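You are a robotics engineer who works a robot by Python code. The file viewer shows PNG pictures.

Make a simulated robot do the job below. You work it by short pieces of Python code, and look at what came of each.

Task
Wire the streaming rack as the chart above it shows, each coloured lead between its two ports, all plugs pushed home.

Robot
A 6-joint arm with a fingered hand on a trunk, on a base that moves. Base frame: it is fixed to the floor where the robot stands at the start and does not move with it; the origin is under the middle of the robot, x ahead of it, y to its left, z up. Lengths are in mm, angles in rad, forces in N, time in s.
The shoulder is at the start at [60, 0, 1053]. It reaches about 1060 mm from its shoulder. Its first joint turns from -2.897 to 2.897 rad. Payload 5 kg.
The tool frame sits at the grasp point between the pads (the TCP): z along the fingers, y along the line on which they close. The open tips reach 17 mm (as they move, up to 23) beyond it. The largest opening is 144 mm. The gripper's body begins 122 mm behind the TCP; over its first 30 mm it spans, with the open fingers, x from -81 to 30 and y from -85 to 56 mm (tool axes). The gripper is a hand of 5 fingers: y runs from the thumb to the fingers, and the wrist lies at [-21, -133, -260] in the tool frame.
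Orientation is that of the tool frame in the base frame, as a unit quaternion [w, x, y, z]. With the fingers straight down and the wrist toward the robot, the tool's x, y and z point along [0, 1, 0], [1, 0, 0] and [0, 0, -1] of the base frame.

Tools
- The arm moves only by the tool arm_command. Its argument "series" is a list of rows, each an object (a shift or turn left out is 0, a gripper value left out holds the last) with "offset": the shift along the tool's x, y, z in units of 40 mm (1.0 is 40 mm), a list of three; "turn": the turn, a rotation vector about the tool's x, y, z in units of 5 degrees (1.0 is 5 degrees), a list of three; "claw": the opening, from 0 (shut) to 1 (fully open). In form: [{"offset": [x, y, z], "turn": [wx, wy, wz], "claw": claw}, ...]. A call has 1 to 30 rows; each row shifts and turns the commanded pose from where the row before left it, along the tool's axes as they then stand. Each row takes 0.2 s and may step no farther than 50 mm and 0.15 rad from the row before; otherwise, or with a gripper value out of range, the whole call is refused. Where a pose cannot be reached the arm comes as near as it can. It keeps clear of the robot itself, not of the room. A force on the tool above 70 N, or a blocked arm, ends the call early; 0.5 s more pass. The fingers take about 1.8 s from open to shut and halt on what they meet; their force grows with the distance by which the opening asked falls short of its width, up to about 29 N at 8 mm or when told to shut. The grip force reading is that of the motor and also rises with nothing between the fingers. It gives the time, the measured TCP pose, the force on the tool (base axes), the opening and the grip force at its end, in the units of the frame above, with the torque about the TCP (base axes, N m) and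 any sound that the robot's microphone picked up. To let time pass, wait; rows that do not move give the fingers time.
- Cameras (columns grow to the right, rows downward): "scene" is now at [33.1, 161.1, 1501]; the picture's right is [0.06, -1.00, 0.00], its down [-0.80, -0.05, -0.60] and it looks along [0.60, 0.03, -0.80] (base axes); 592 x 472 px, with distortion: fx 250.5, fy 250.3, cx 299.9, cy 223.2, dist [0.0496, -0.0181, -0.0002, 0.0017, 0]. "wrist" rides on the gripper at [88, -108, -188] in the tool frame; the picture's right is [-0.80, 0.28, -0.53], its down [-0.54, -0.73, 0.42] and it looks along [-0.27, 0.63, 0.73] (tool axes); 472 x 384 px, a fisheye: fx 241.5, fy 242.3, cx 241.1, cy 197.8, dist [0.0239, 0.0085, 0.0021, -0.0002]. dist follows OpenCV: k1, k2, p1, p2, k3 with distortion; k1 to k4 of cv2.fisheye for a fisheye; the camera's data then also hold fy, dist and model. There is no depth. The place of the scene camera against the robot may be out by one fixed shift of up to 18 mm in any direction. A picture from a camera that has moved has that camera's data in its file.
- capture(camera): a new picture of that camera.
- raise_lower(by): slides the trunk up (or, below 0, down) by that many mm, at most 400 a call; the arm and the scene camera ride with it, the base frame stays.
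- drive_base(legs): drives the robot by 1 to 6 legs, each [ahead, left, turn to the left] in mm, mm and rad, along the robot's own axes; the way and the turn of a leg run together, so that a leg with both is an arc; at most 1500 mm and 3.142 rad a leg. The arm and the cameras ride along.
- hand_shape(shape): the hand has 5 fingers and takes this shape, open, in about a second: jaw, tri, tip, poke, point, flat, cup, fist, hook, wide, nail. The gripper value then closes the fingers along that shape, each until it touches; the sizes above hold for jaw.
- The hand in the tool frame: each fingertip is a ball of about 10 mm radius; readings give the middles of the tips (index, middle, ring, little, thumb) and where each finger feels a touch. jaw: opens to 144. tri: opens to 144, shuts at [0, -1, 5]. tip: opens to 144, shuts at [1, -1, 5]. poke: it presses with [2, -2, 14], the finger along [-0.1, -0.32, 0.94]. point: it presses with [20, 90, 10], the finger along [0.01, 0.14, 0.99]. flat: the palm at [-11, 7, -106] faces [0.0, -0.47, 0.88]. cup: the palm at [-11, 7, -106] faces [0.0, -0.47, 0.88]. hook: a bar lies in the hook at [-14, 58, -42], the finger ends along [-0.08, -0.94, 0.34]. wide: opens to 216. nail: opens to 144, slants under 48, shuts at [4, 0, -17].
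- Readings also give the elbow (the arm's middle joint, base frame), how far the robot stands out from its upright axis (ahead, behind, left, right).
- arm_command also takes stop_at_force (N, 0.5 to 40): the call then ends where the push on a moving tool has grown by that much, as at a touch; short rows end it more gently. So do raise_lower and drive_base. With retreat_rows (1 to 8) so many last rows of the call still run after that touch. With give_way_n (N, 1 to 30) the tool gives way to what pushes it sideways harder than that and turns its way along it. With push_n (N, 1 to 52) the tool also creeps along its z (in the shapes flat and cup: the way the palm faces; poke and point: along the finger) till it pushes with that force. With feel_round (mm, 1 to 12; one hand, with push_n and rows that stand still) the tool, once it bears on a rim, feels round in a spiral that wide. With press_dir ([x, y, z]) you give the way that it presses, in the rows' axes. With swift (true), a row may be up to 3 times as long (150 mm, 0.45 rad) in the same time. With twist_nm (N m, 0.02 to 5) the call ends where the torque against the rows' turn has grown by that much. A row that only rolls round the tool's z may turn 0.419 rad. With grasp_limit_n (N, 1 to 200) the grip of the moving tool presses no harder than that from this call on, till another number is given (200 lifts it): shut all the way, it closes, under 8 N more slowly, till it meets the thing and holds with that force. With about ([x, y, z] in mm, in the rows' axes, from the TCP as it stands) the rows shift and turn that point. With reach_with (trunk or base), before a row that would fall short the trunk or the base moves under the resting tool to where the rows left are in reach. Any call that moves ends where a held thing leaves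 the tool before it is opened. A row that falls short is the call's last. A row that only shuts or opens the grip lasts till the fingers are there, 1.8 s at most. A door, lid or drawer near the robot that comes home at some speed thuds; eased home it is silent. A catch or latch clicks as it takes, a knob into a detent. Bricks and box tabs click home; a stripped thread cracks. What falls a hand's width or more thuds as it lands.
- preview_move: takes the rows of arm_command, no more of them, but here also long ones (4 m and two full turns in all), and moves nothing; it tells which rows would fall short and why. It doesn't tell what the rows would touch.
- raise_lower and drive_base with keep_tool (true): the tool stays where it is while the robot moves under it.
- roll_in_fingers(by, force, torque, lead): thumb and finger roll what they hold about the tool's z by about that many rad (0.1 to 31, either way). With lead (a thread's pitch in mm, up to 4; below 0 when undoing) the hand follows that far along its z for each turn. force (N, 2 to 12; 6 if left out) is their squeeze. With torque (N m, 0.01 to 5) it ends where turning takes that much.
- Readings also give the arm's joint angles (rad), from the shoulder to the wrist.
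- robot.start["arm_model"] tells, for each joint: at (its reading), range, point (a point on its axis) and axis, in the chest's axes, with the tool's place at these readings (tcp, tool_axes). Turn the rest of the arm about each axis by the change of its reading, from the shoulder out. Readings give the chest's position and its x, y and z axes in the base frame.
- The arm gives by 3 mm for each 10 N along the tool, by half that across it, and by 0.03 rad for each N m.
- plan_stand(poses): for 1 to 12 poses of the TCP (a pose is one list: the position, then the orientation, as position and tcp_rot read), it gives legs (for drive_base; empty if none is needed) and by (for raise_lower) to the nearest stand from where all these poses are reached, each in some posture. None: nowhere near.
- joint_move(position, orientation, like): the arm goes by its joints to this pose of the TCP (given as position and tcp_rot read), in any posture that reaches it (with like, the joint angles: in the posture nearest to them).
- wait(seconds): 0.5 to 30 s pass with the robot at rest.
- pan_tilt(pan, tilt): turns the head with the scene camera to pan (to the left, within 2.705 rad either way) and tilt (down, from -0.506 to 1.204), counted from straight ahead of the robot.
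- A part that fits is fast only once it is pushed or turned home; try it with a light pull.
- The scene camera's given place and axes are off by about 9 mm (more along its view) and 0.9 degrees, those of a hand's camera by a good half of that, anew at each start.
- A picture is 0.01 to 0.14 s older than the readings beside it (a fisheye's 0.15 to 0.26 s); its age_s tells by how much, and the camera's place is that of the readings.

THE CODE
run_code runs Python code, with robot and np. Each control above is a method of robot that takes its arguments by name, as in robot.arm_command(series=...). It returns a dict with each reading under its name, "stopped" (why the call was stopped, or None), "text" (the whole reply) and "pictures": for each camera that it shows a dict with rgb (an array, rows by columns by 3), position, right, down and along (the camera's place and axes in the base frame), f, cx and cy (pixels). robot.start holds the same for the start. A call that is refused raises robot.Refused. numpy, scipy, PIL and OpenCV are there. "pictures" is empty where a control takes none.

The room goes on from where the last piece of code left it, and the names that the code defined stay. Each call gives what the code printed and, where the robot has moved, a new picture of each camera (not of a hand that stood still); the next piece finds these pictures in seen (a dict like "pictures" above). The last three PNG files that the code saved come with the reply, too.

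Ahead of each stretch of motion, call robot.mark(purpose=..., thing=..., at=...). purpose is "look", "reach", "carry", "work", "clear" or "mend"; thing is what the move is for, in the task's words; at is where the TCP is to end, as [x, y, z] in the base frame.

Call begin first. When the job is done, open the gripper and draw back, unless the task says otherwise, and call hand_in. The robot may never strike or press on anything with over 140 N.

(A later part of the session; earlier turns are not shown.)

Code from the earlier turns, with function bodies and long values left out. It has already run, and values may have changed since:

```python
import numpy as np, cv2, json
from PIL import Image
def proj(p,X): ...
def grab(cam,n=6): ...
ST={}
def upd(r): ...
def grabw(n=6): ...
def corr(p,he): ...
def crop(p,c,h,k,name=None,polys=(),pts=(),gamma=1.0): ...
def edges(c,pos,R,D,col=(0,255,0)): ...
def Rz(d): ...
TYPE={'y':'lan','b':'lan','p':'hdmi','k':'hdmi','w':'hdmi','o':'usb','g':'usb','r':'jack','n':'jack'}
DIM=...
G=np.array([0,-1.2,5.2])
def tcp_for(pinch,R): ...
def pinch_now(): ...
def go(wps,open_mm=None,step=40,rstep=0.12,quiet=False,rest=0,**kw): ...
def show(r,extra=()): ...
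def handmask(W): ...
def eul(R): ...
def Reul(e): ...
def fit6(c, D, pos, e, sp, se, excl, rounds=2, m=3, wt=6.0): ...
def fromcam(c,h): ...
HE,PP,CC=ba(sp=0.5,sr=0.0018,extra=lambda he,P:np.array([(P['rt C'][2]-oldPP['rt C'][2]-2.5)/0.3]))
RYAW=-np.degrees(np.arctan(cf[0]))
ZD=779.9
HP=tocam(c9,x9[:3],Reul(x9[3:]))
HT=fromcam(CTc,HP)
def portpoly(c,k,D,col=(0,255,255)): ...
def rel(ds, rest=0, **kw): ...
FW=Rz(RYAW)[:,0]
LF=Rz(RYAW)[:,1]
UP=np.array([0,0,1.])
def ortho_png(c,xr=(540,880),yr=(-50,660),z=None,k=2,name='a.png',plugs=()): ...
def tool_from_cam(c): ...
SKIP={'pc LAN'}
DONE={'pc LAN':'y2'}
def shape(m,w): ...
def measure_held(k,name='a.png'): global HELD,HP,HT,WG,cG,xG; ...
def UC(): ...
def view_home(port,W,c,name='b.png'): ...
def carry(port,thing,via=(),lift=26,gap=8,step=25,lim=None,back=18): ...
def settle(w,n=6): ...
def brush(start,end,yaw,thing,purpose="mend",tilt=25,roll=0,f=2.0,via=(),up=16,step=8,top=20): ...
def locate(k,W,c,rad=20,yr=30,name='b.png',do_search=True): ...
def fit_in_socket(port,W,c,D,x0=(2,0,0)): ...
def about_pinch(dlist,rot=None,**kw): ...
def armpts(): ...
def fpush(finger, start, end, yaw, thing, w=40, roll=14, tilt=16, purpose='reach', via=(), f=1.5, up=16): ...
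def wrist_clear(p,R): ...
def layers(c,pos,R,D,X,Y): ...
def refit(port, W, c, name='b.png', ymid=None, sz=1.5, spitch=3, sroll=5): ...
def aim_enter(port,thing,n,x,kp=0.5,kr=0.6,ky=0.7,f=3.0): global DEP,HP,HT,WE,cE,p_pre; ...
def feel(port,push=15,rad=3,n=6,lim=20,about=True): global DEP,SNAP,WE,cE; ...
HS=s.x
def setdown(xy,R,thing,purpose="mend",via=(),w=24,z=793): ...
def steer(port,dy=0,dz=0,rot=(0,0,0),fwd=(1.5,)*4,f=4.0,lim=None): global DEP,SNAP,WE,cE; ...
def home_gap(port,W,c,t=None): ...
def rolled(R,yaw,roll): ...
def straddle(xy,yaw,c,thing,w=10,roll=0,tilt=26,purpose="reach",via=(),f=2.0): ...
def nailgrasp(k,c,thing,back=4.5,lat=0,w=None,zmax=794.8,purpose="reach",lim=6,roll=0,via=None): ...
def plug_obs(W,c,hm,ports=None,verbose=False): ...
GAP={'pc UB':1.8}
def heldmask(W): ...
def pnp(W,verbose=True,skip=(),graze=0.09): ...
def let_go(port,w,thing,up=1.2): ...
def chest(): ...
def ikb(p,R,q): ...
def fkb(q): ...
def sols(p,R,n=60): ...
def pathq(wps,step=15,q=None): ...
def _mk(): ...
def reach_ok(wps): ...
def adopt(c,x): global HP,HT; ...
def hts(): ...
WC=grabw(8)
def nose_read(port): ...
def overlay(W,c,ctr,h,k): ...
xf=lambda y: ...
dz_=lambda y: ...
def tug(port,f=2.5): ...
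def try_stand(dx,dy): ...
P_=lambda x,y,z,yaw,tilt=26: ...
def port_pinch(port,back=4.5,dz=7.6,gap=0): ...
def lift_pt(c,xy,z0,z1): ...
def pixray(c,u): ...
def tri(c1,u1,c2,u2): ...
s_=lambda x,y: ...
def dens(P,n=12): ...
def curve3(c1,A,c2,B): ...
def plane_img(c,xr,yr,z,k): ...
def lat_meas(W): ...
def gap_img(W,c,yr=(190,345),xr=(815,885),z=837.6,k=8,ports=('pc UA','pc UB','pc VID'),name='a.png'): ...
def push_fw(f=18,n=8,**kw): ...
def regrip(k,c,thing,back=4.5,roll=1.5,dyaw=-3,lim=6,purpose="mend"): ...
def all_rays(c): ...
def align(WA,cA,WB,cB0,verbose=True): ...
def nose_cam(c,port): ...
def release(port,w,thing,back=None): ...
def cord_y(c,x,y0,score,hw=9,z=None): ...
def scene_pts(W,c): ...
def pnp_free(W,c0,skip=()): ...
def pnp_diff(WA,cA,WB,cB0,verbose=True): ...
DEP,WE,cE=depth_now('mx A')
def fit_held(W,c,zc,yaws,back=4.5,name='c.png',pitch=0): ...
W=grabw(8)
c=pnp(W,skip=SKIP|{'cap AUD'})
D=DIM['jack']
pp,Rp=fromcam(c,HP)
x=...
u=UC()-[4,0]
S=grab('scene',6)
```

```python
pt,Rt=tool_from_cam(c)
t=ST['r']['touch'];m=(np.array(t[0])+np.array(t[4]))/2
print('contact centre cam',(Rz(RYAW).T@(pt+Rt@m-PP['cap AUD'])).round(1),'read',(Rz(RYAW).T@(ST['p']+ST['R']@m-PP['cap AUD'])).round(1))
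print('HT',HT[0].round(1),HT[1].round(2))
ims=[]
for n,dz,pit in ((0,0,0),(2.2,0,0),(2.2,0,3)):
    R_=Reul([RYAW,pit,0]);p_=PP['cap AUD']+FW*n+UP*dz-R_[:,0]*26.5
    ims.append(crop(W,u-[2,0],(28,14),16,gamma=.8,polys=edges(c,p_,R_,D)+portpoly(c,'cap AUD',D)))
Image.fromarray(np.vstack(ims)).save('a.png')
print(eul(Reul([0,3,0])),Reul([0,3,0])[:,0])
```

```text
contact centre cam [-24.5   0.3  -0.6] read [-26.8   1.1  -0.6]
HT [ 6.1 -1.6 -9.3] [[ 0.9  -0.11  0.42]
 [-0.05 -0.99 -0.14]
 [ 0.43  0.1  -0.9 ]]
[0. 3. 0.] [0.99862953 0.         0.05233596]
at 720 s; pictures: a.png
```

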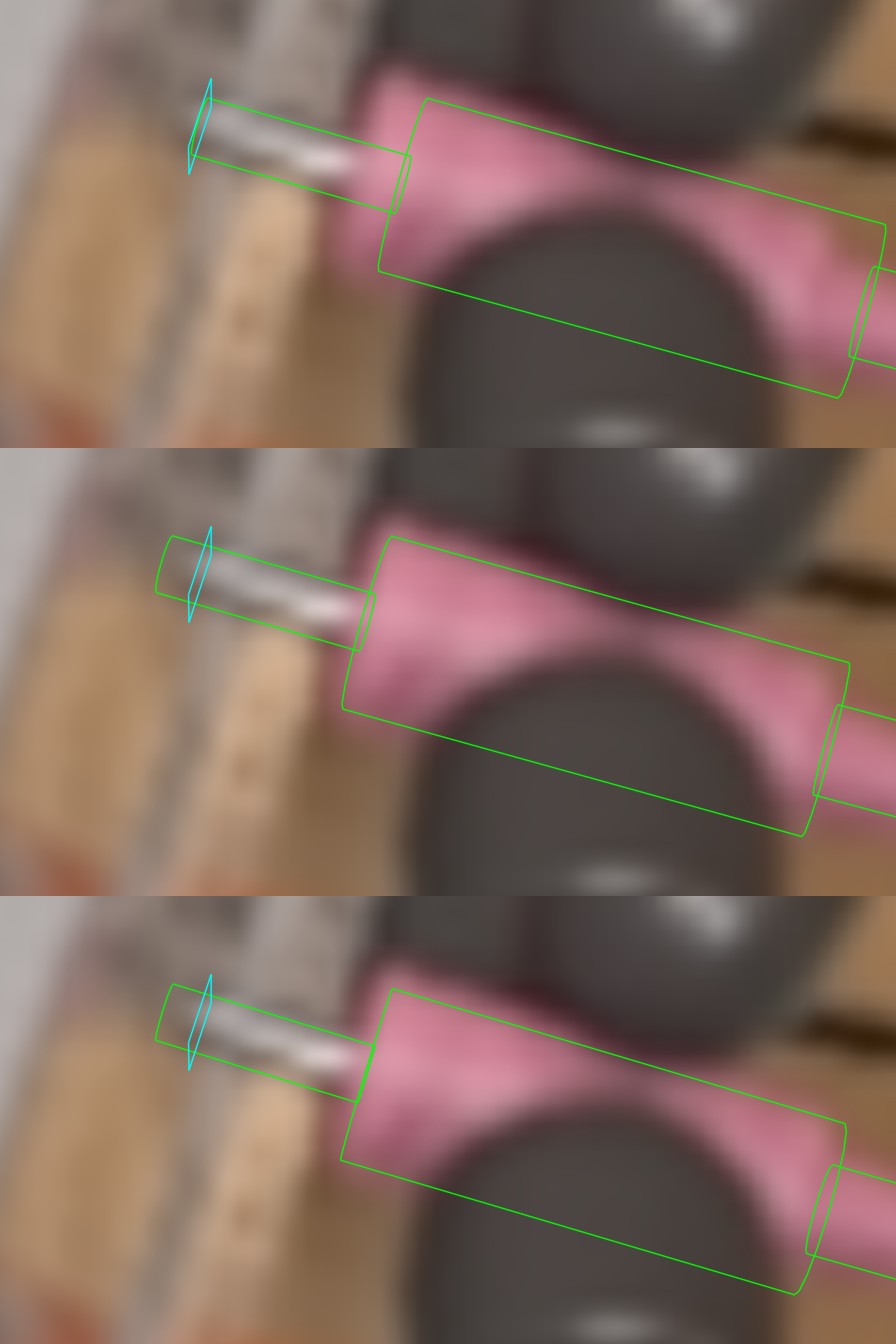

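```python
x=np.r_[PP['cap AUD']+FW*(2.9-26.5)+UP*(-0.5),RYAW,1,0];adopt(c,x)
steer('cap AUD',dz=0.2,fwd=(0.01,0.01,0.01)+(1.0,)*6,f=6.5,lim=12)
print(nose_read('cap AUD').round(1),hts())
```

```text
t 722.8 pinch [846.3 271.3 934.4] tilt 25.3 yaw -2.4 roll -7.7 F [-0.3, 1.6, 0.8] open 3.3 gf 11.8 tips [5.0, 11.3, -16.4] [4.6, -14.2, -18.1] stop stopped in row 9: the force on the tool changed by as much as was asked; the commanded pose now lies on the row's line, as far along as the tool got
    torque: [0.0, 0.03, 0.02]
    touch: [[1.9, 3.5, -10.2], -, -, -, [3.5, -6.8, -9.2]]
    stopped in row 9: the force on the tool changed by as much as was asked; the commanded pose now lies on the row's line, as far along as the tool got
nose [ 4.6  2.2 -0. ] snap False
[ 5.2  0.7 -0.9] [np.float64(10.0), np.float64(9.8)]
at 723 s; pictures: scene, wrist, b.png
```

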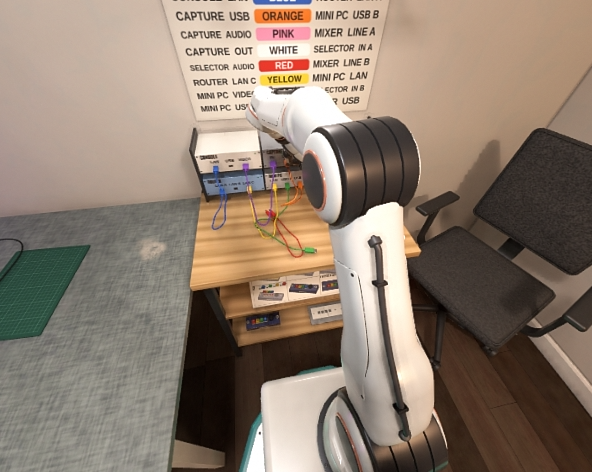

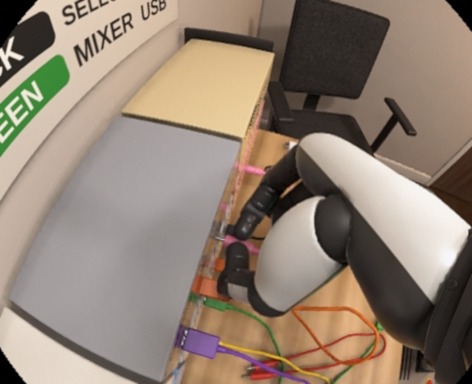

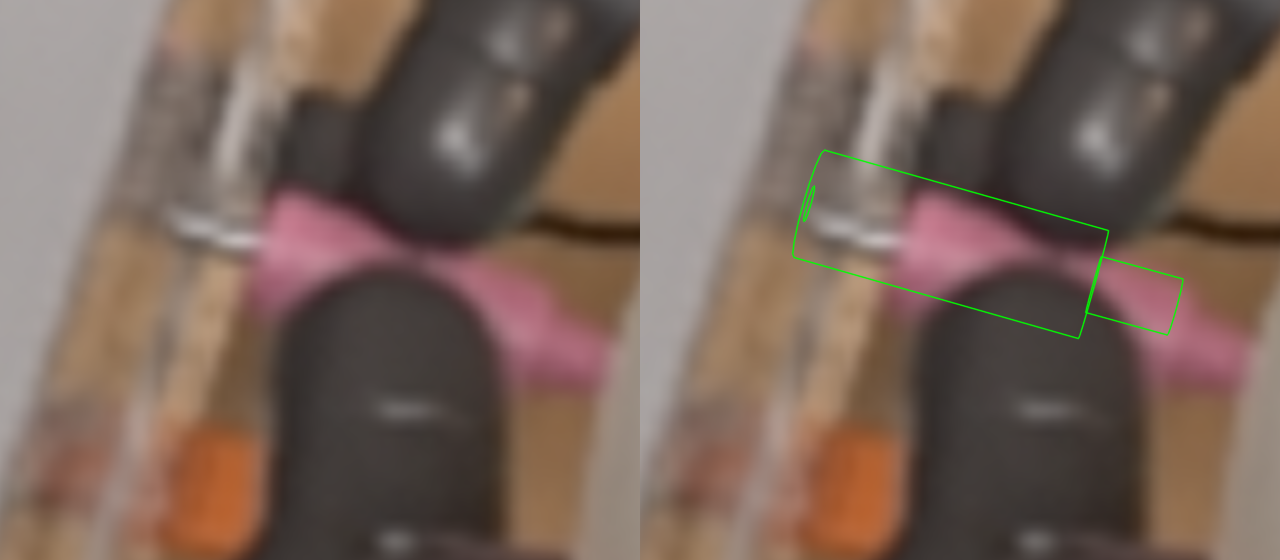

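```python
W0,c0=W,c
W=grabw(8);c1=align(W0,c0,W,corr(W,HE));c2=pnp(W,skip=SKIP|{'cap AUD'})
print(np.array(c1['position']).round(1),np.array(c2['position']).round(1),np.array(corr(W,HE)['position']).round(1),np.array(c0['position']).round(1))
c=c1
pt,Rt=tool_from_cam(c)
t=ST['r']['touch'];m=(np.array(t[0])+np.array(t[4]))/2
print('contact centre cam',(Rz(RYAW).T@(pt+Rt@m-PP['cap AUD'])).round(1),'read',(Rz(RYAW).T@(ST['p']+ST['R']@m-PP['cap AUD'])).round(1))
ims=[]
for n,dz,pit in ((3,0,0),(4.5,0,0),(6,0,0)):
    R_=Reul([RYAW,pit,0]);p_=PP['cap AUD']+FW*n+UP*dz-R_[:,0]*26.5
    ims.append(crop(W,u-[0,0],(30,14),16,gamma=.8,polys=edges(c,p_,R_,D)+portpoly(c,'cap AUD',D)))
Image.fromarray(np.vstack(ims)).save('a.png')
crop(W,(250,250),(100,100),5,'b.png',gamma=.8)
```

```text
align n [1200, 1000, 600] d [ 1.69 -1.22 -0.26] [-3.4 -4.1 -1.8] med res 0.18
pnp: too few
[ 847.9  353.7 1141.8] [ 846.5  354.5 1142.3] [ 846.2  354.9 1142. ] [ 844.3  353.  1141.9]
contact centre cam [-20.9   1.    0.3] read [-22.1   1.2  -0.3]
at 723 s; pictures: a.png, b.png
```

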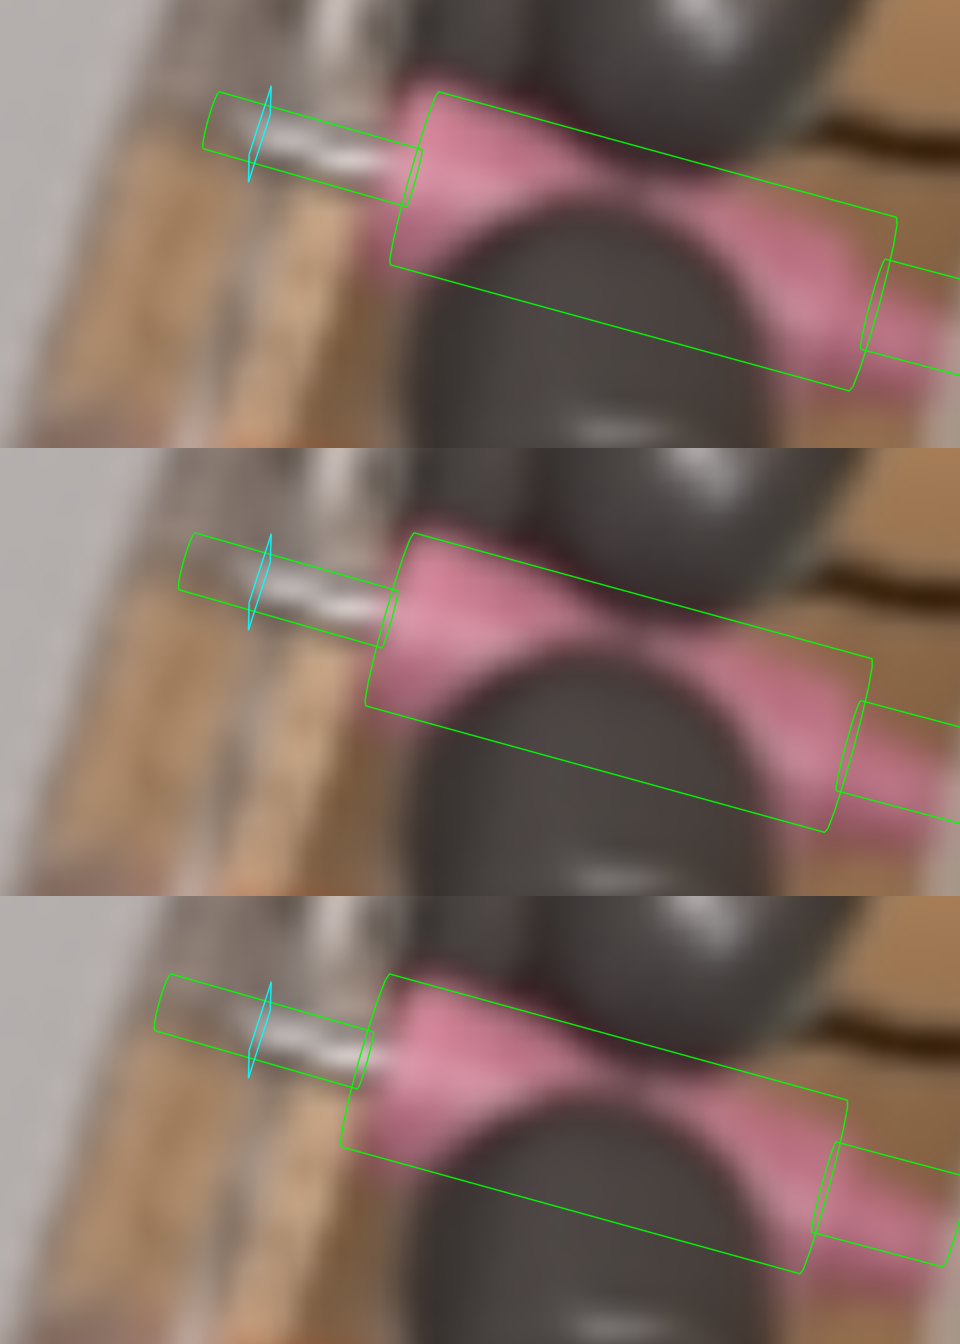

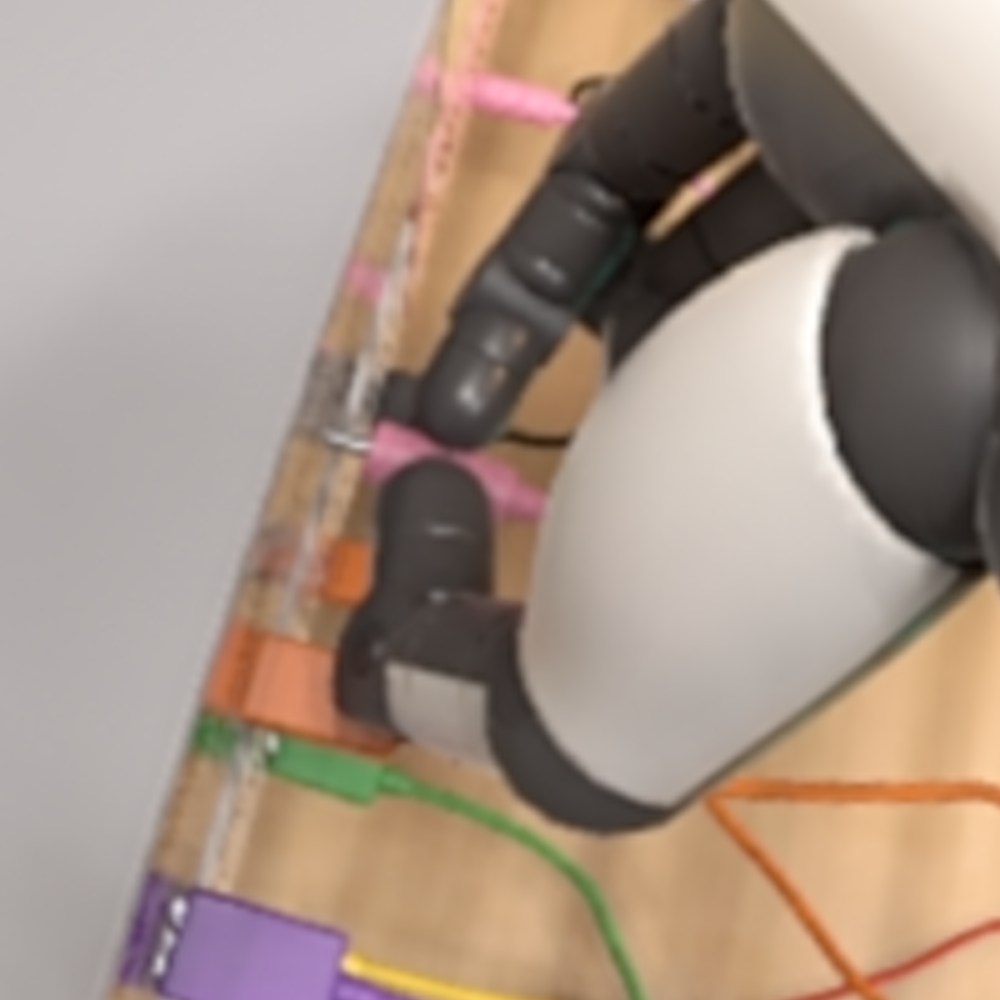

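```python
robot.mark(purpose="work",thing="pink lead into cap AUD",at=(ST['p']-FW*21).round().tolist())
R=ST['R'].copy()
d=-FW*21-LF*0.7-UP*0.8
rows=[{'claw':11/144},{},{}]+[{'offset':(R.T@d/4/40).tolist()}]*4+[{}]
r=upd(robot.arm_command(series=rows));show(r)
W1=grabw(6);c1=align(W,c,W1,corr(W1,HE))
ims=[]
for n,dz,pit in ((4.7,0,0),(4.7,0,6)):
    R_=Reul([RYAW,pit,0]);p_=PP['cap AUD']+FW*n+UP*dz-R_[:,0]*26.5
    ims.append(crop(W1,u-[12,3],(38,20),13,gamma=.8,polys=edges(c1,p_,R_,D)+portpoly(c1,'cap AUD',D)))
Image.fromarray(np.vstack(ims)).save('a.png')
pt,Rt=tool_from_cam(c1);print('pinch cam',(Rz(RYAW).T@(pt+Rt@G-PP['cap AUD'])).round(1),'read',(Rz(RYAW).T@(pinch_now()-PP['cap AUD'])).round(1))
```

```text
t 725.5 pinch [825.6 268.4 934.8] tilt 25.3 yaw -2.4 roll -7.7 F [0.6, -0.9, 0.4] open 10.8 gf 0.1 tips [3.8, 16.5, -15.0] [3.4, -18.0, -18.4] stop None
align n [1200, 1000, 600] d [ 0.73 -1.29 -0.09] [-0.7 -3.8  3.1] med res 0.38
pinch cam [-45.2  -3.4   6.9] read [-46.   -3.4   6.8]
at 725 s; pictures: scene, wrist, a.png
```

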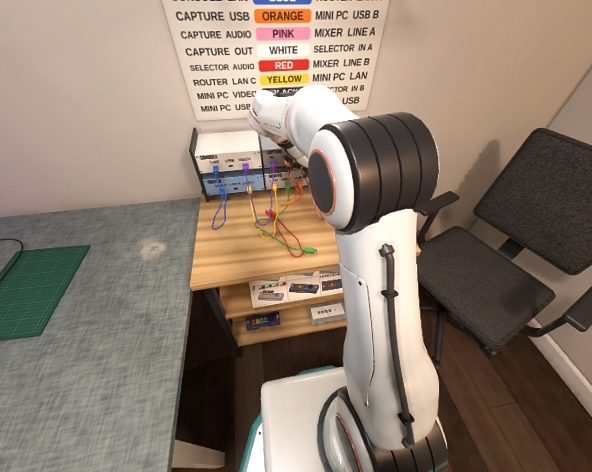

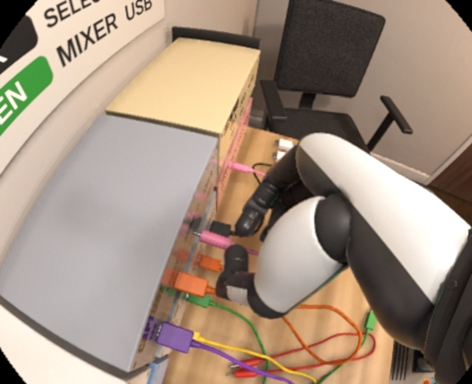

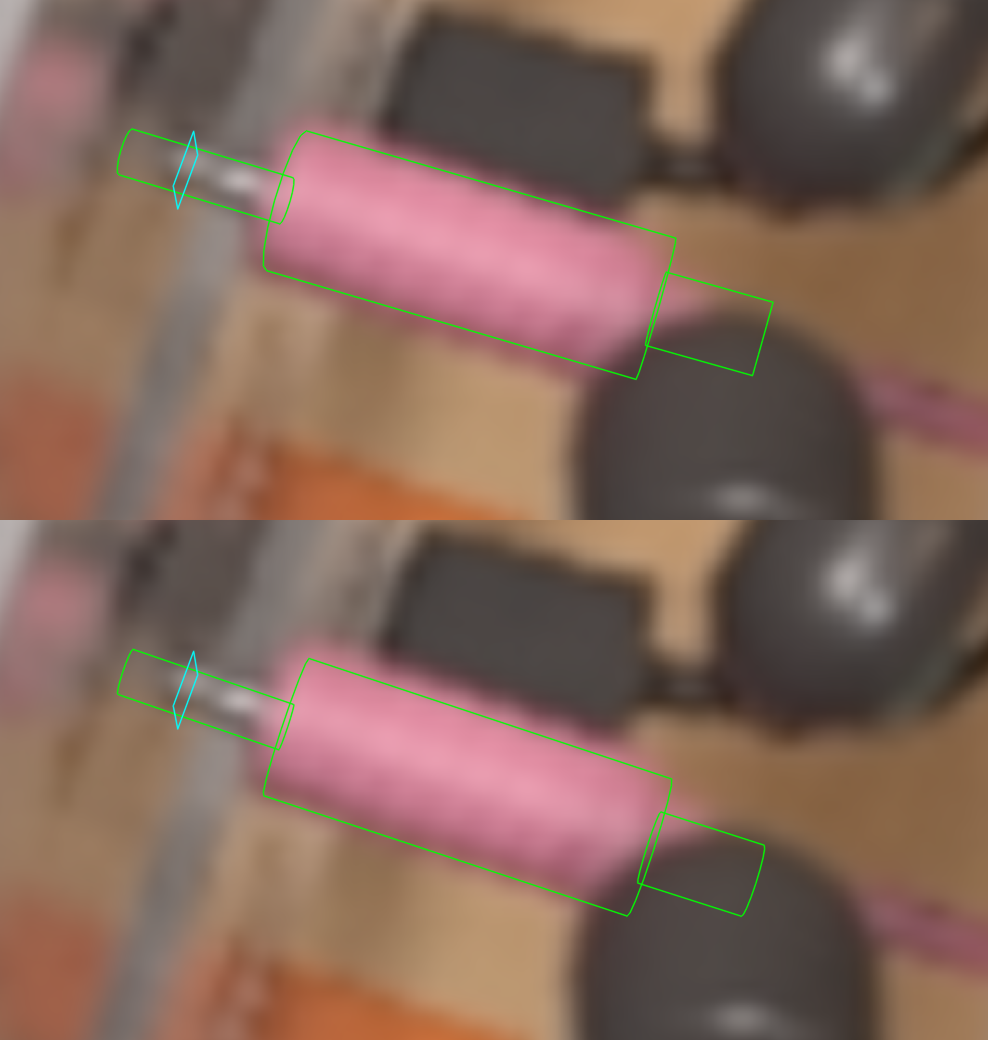

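```python
robot.mark(purpose="work",thing="pink lead into cap AUD",at=(ST['p']+FW*13).round().tolist())
R=ST['R'].copy()
rows=[{'claw':0,'offset':(R.T@(LF*0.7-UP*1.1)/40).tolist()},{},{},{}]
r=upd(robot.arm_command(series=rows,grasp_limit_n=12));show(r)
r=rel([FW*1.5]*13,stop_at_force=15)
W2=grabw(6);c2=align(W1,c1,W2,corr(W2,HE))
R_=Reul([RYAW,0,0]);p_=PP['cap AUD']-FW*14
Image.fromarray(np.hstack([crop(W2,u-[2,0],(32,28),10,gamma=.8),crop(W2,u-[2,0],(32,28),10,gamma=.8,polys=edges(c2,p_,R_,{**D,'l':.01}))])).save('a.png')
```

```text
t 726.8 pinch [823.8 269.7 933.6] tilt 25.2 yaw -2.4 roll -7.8 F [-1.3, 0.5, 0.1] open 2.1 gf 6.2 tips [4.7, 10.9, -15.7] [2.5, -13.8, -18.2] stop None
    mean force: [-0.55, -0.08, 0.12]
    touch: [[10.5, 5.1, -5.5], -, -, -, [9.7, -7.0, -6.9]]
t 729.7 pinch [835.8 270.9 933.4] tilt 25.4 yaw -2.5 roll -7.7 F [-6.3, 0.2, 0.5] open 0.0 gf 12.1 tips [4.7, 9.7, -14.0] [2.8, -12.6, -18.2] stop stopped in row 12: the force on the tool changed by as much as was asked; the commanded pose now lies on the row's line, as far along as the tool got
    touch: [[9.1, 3.6, -9.3], -, -, -, [10.2, -7.7, -7.6]]
    heard: snap
    stopped in row 12: the force on the tool changed by as much as was asked; the commanded pose now lies on the row's line, as far along as the tool got
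align n [1200, 1000, 600] d [ 1.19  0.05 -0.72] [-1.4 -3.8  2.4] med res 0.29
at 730 s; pictures: scene, wrist, a.png
```

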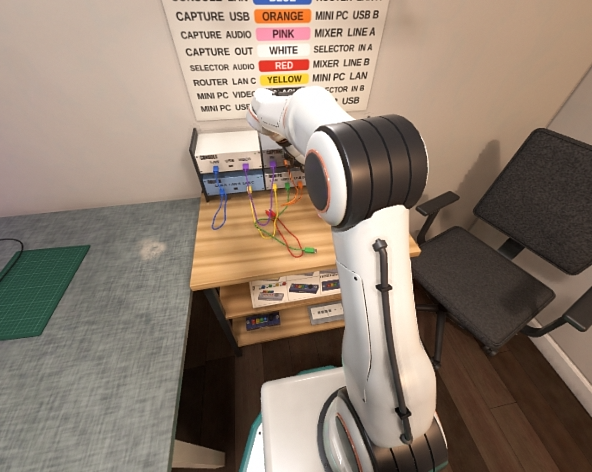

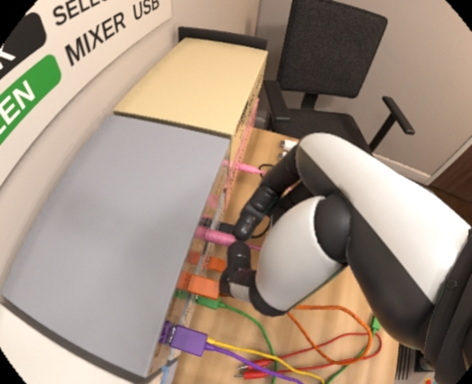

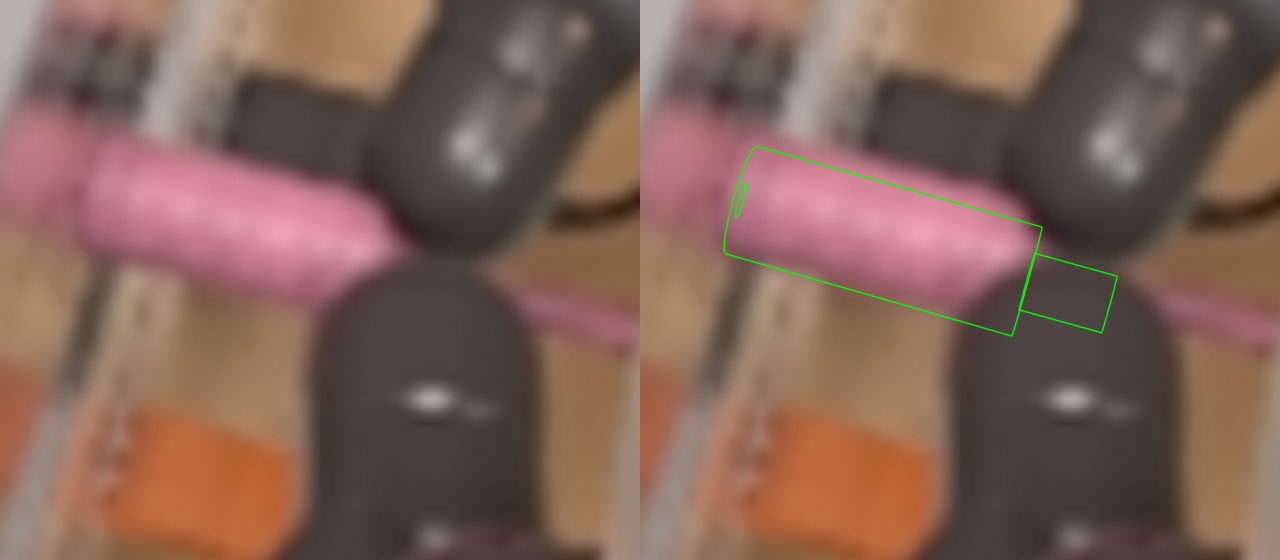

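```python
W2=grabw(10)
ims=[]
for p in ['cap IN','cap USB','pc UA','pc UB','pc VID','mx A']:
    Dp={**DIM[TYPE[DONE[p][0]]],'l':.01};uu=proj(c2,np.array([PP[p]-FW*10]))[0]
    ims.append(np.hstack([crop(W2,uu,(26,17),9,gamma=.8),crop(W2,uu,(26,17),9,gamma=.8,polys=edges(c2,PP[p]-FW*Dp['L']/2,Rz(RYAW),Dp))]))
    print(p,home_gap(p,W2,c2))
Image.fromarray(np.vstack(ims[:3])).save('a.png');Image.fromarray(np.vstack(ims[3:])).save('b.png')
print(GAP)
```

```text
cap IN (-0.5, 8.9)
cap USB (-1.0, 5.1)
pc UA (-0.6, 10.7)
pc UB (3.5, 3.8)
pc VID (-1.0, 5.8)
mx A (0.7, 10.1)
{'pc UA': 1.2, 'pc UB': 0.7, 'pc VID': 0.3}
at 730 s; pictures: a.png, b.png
```

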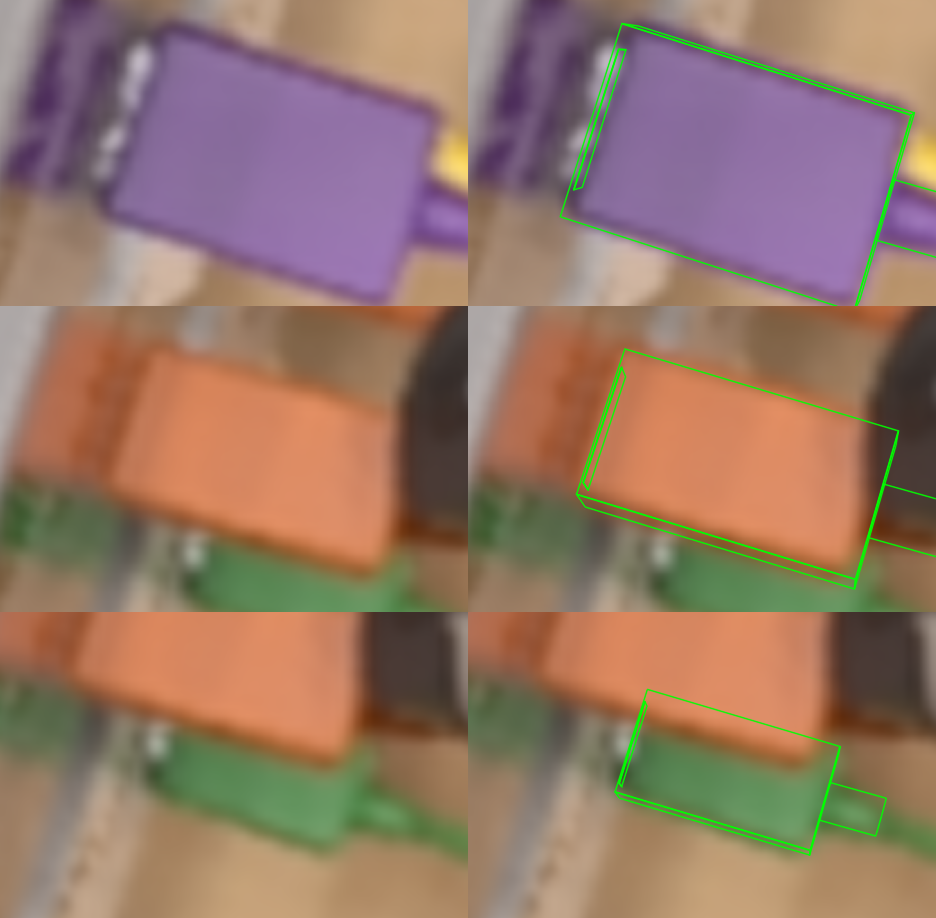

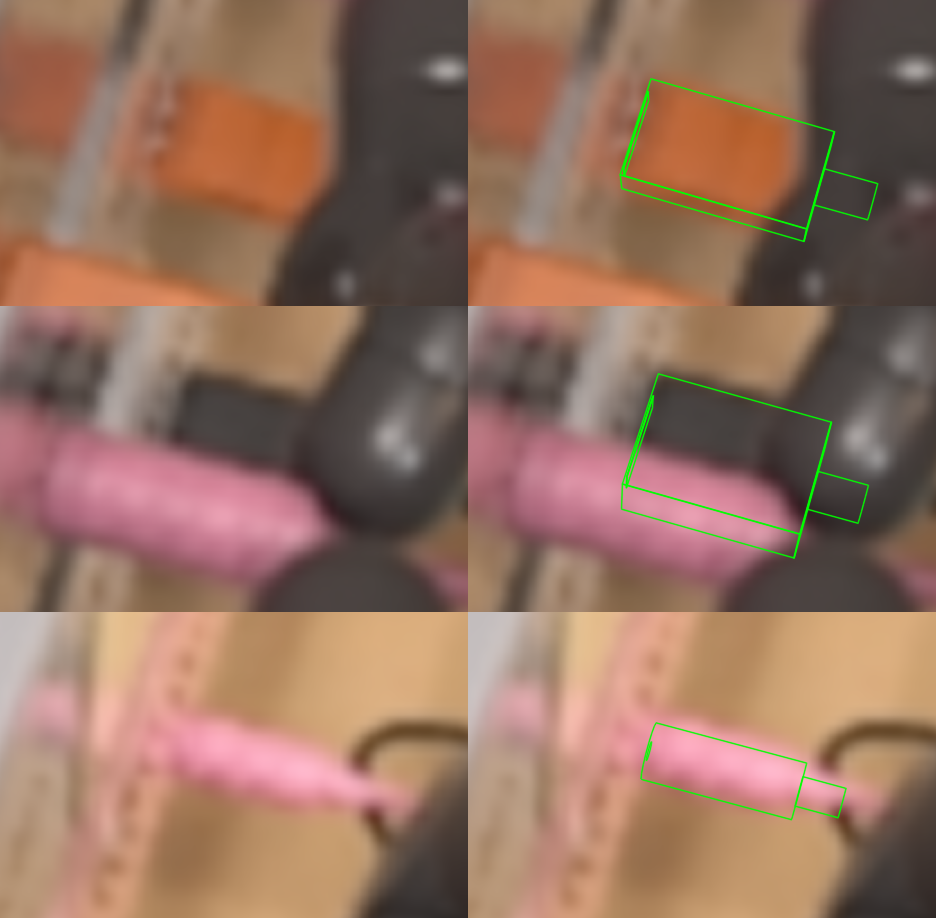

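```python
S=grab('scene',10)
crop(S,(275,215),(65,55),9,'a.png',gamma=.9)
crop(W2,(290,320),(110,64),5,'b.png',gamma=.9)
```

```text
at 730 s; pictures: a.png, b.png
```

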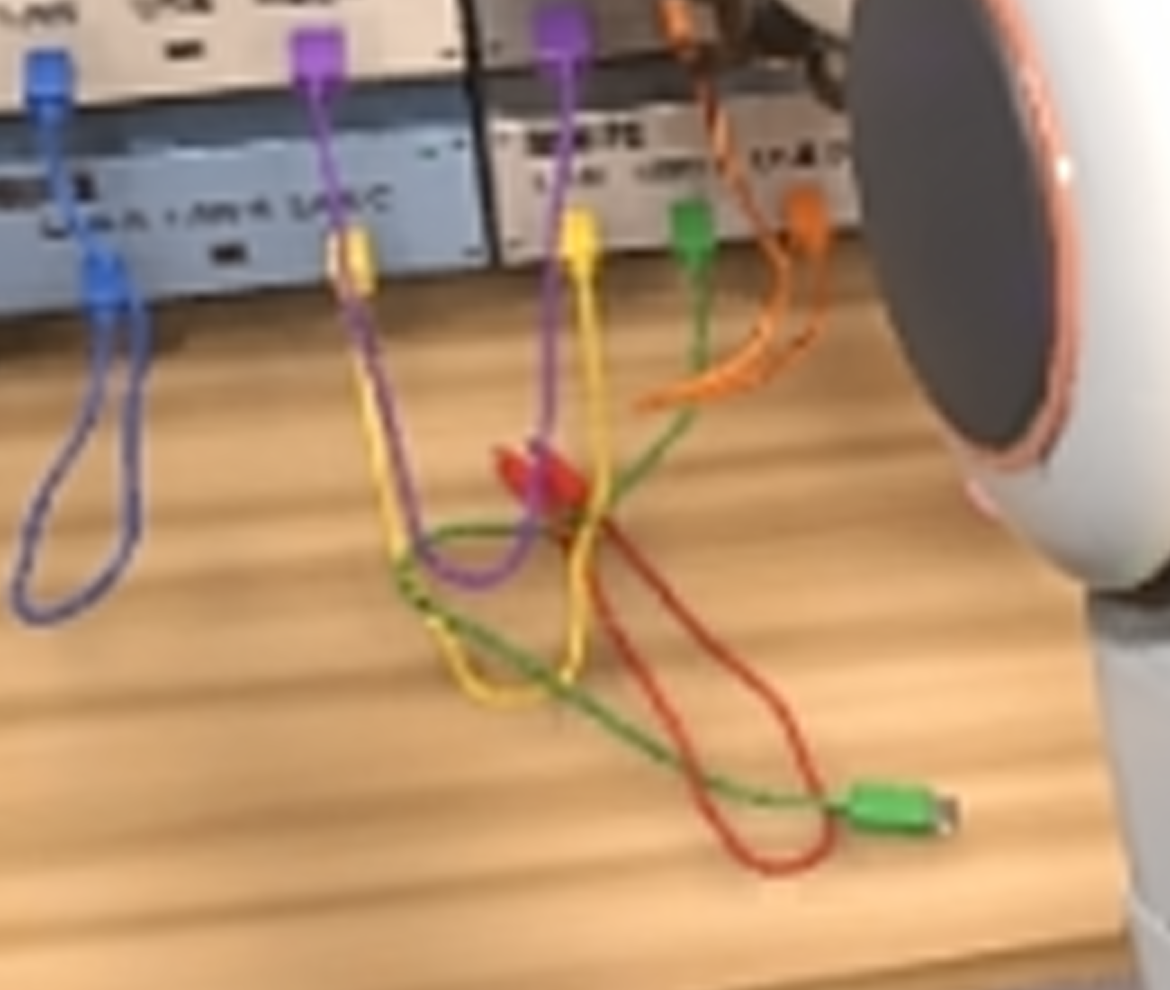

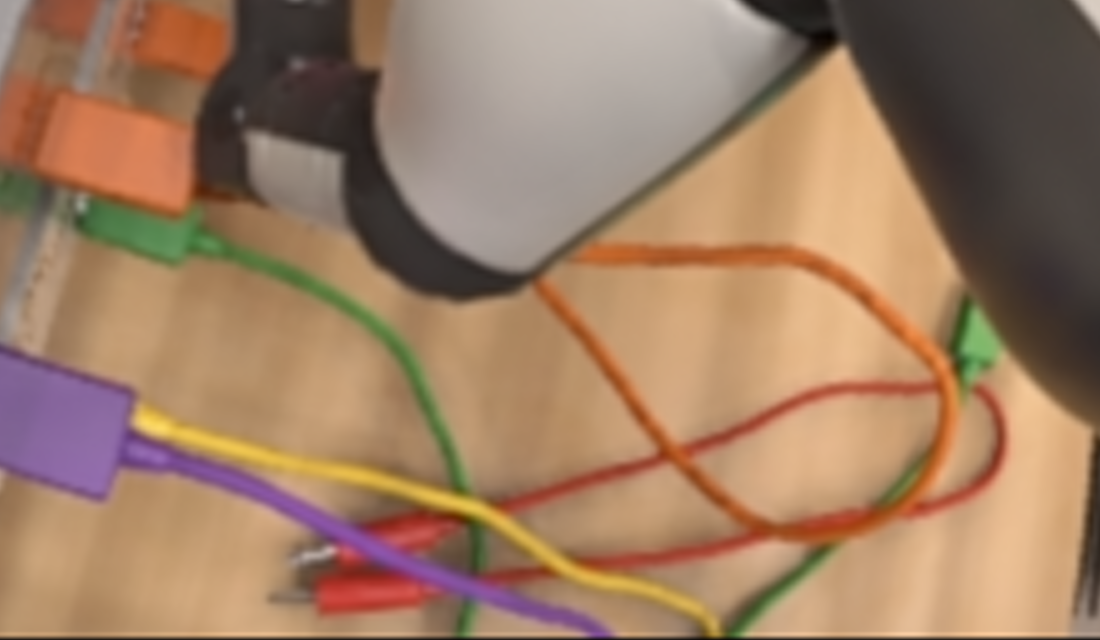

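```python
wps=release('cap AUD',14,"pink lead")
wps+= [(tcp_for([795,268,975],ST['R']),ST['R'].copy()),P_(700,262,985,-5),P_(640,255,975,-12)]
if reach_ok(wps):
    robot.mark(purpose="clear",thing="pink lead",at=wps[-1][0].round().tolist())
    go(wps,rest=2,grasp_limit_n=10)
    W=grabw(6);c=pnp(W,skip=SKIP);S=grab('scene',6)
    crop(W,(236,192),(236,192),2.6,'a.png');crop(S,(320,205),(110,75),5.5,'b.png')
```

```text
t 731.3 pinch [835.4 269.6 935.2] tilt 25.3 yaw -2.5 roll -8.0 F [-0.2, 0.6, 0.1] open 15.7 gf 0.1 tips [3.8, 18.9, -15.7] [2.5, -18.7, -18.0] stop None
    mean force: [-0.34, 0.27, 0.06]
ik err 0.0 margins [2.54 1.45 0.58 1.6  1.33 0.9 ] end [-0.32 -0.01  0.    1.99 -1.26  1.53  2.1 ]
t 733.3 pinch [639.8 257.3 975.6] tilt 26.0 yaw -11.5 roll -0.3 F [-0.6, 0.1, -0.4] open 15.4 gf 0.0 tips [3.8, 18.9, -15.7] [2.6, -18.0, -18.2] stop None
    mean force: [-0.61, 0.16, 0.41]
pnp n 10 shift px [0.67 1.2 ] d [ 0.1 -0.8 -0.1] [ 0.5 -2.6  4. ] rms 0.05
at 733 s; pictures: scene, wrist, a.png, b.png
```

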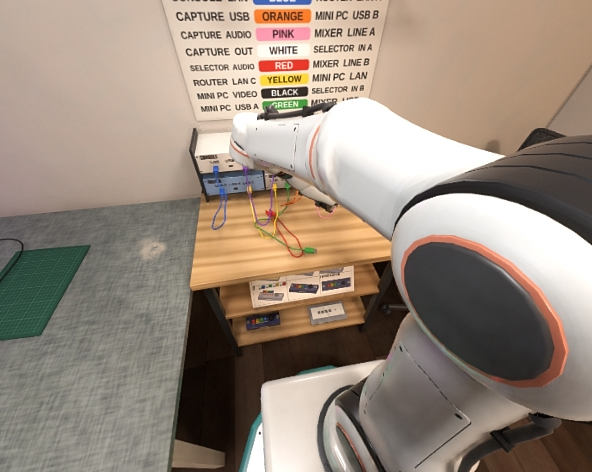

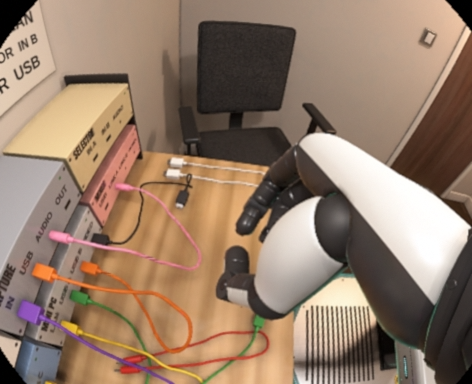

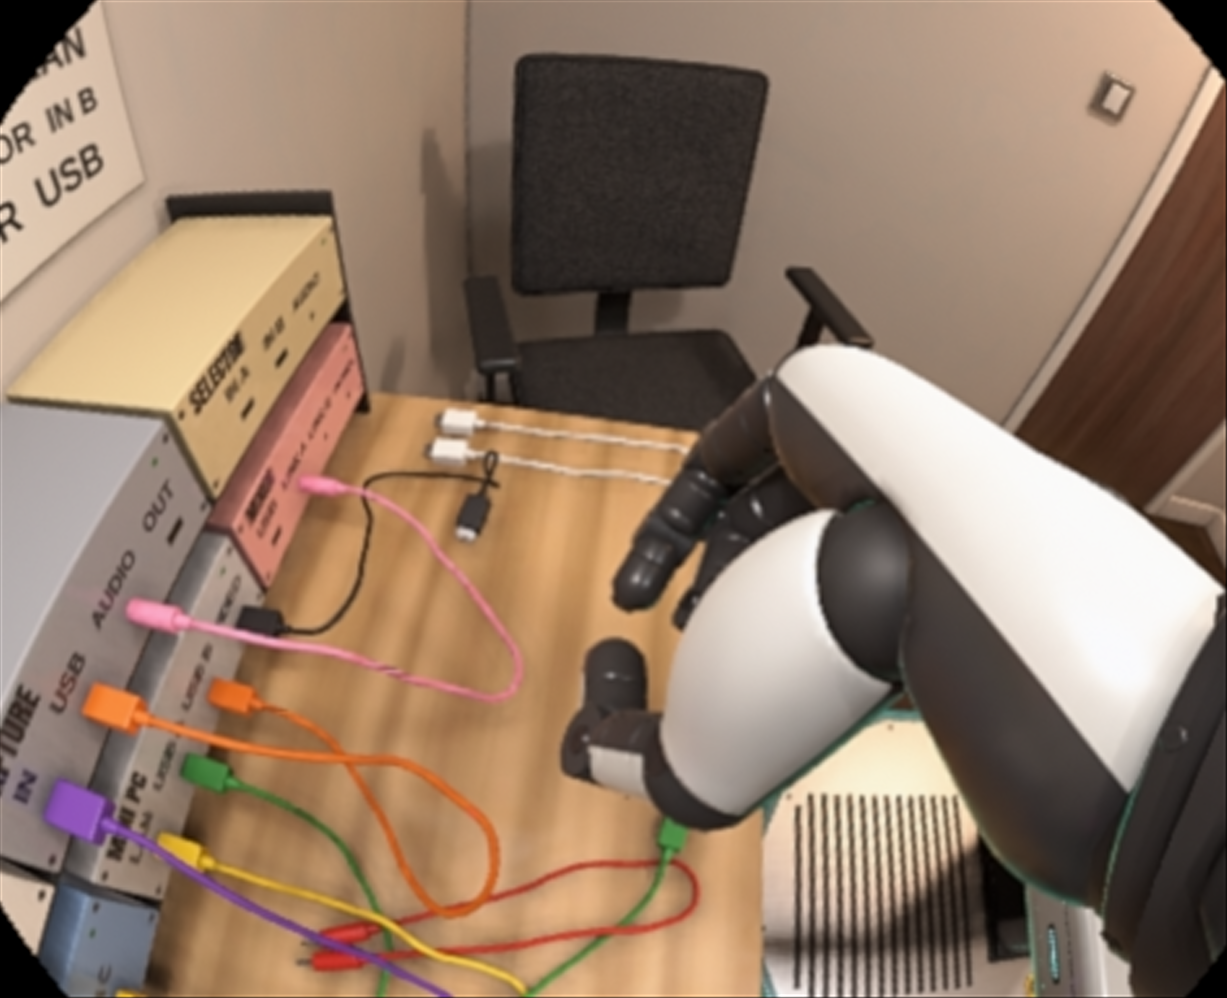

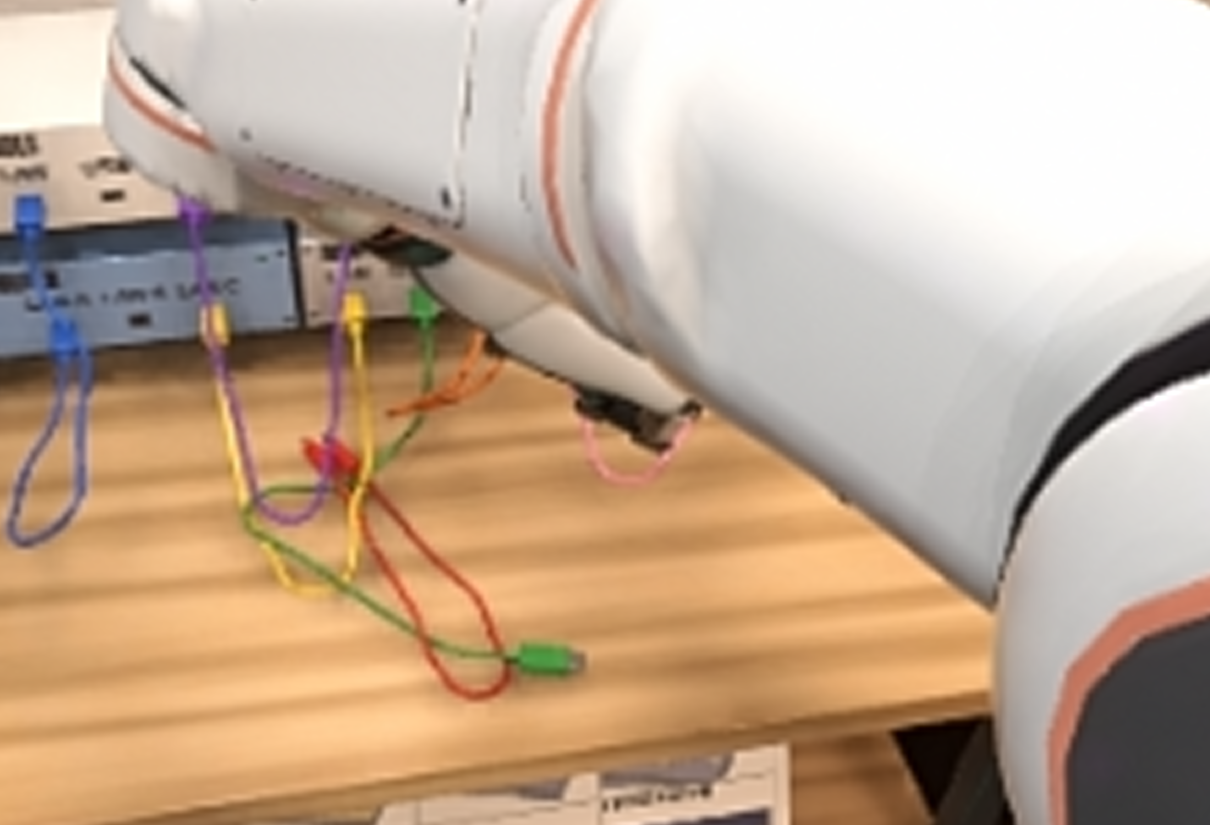

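```python
WA_,cA_=W,c;cS=corr(S,HS)
print('pink tip',tri(c,(514/2.6,690/2.6),cS,(625/5.5+210,484/5.5+130)))
print('orange tip',tri(c,(462/2.6,912/2.6),cS,(388/5.5+210,414/5.5+130)))
ortho_png(c,(530,880),(-50,480),z=ZD+2,k=2.4,name='a.png')
ortho_png(cS,(530,880),(150,600),z=ZD+2,k=2.6,name='b.png')
def atz(c,u,z):
    o,d=pixray(c,np.array(u,float));return (o+d*(z-o[2])/d[2]).round()
for u_ in [(350,490),(400,510),(440,550),(480,600),(515,650),(514,690),(470,695),(400,675),(330,652),(250,637)]:
    print(u_,[atz(c,np.array(u_)/2.6,z).tolist() for z in (815,835,870,910)])
```

```text
pink tip (array([694., 219., 806.]), np.float64(3.6))
orange tip (array([691., 361., 886.]), np.float64(2.2))
(350, 490) [[845.0, 95.0, 815.0], [834.0, 110.0, 835.0], [816.0, 137.0, 870.0], [795.0, 167.0, 910.0]]
(400, 510) [[801.0, 106.0, 815.0], [793.0, 121.0, 835.0], [779.0, 146.0, 870.0], [762.0, 175.0, 910.0]]
(440, 550) [[762.0, 134.0, 815.0], [756.0, 147.0, 835.0], [746.0, 170.0, 870.0], [734.0, 196.0, 910.0]]
(480, 600) [[726.0, 167.0, 815.0], [722.0, 178.0, 835.0], [716.0, 198.0, 870.0], [708.0, 220.0, 910.0]]
(515, 650) [[697.0, 198.0, 815.0], [695.0, 208.0, 835.0], [691.0, 224.0, 870.0], [686.0, 243.0, 910.0]]
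(514, 690) [[693.0, 225.0, 815.0], [691.0, 233.0, 835.0], [687.0, 247.0, 870.0], [683.0, 262.0, 910.0]]
(470, 695) [[718.0, 233.0, 815.0], [715.0, 240.0, 835.0], [709.0, 253.0, 870.0], [702.0, 268.0, 910.0]]
(400, 675) [[764.0, 229.0, 815.0], [758.0, 236.0, 835.0], [747.0, 250.0, 870.0], [735.0, 265.0, 910.0]]
(330, 652) [[813.0, 223.0, 815.0], [804.0, 231.0, 835.0], [789.0, 245.0, 870.0], [771.0, 261.0, 910.0]]
(250, 637) [[871.0, 226.0, 815.0], [859.0, 234.0, 835.0], [838.0, 248.0, 870.0], [814.0, 263.0, 910.0]]
at 733 s; pictures: a.png, b.png
```

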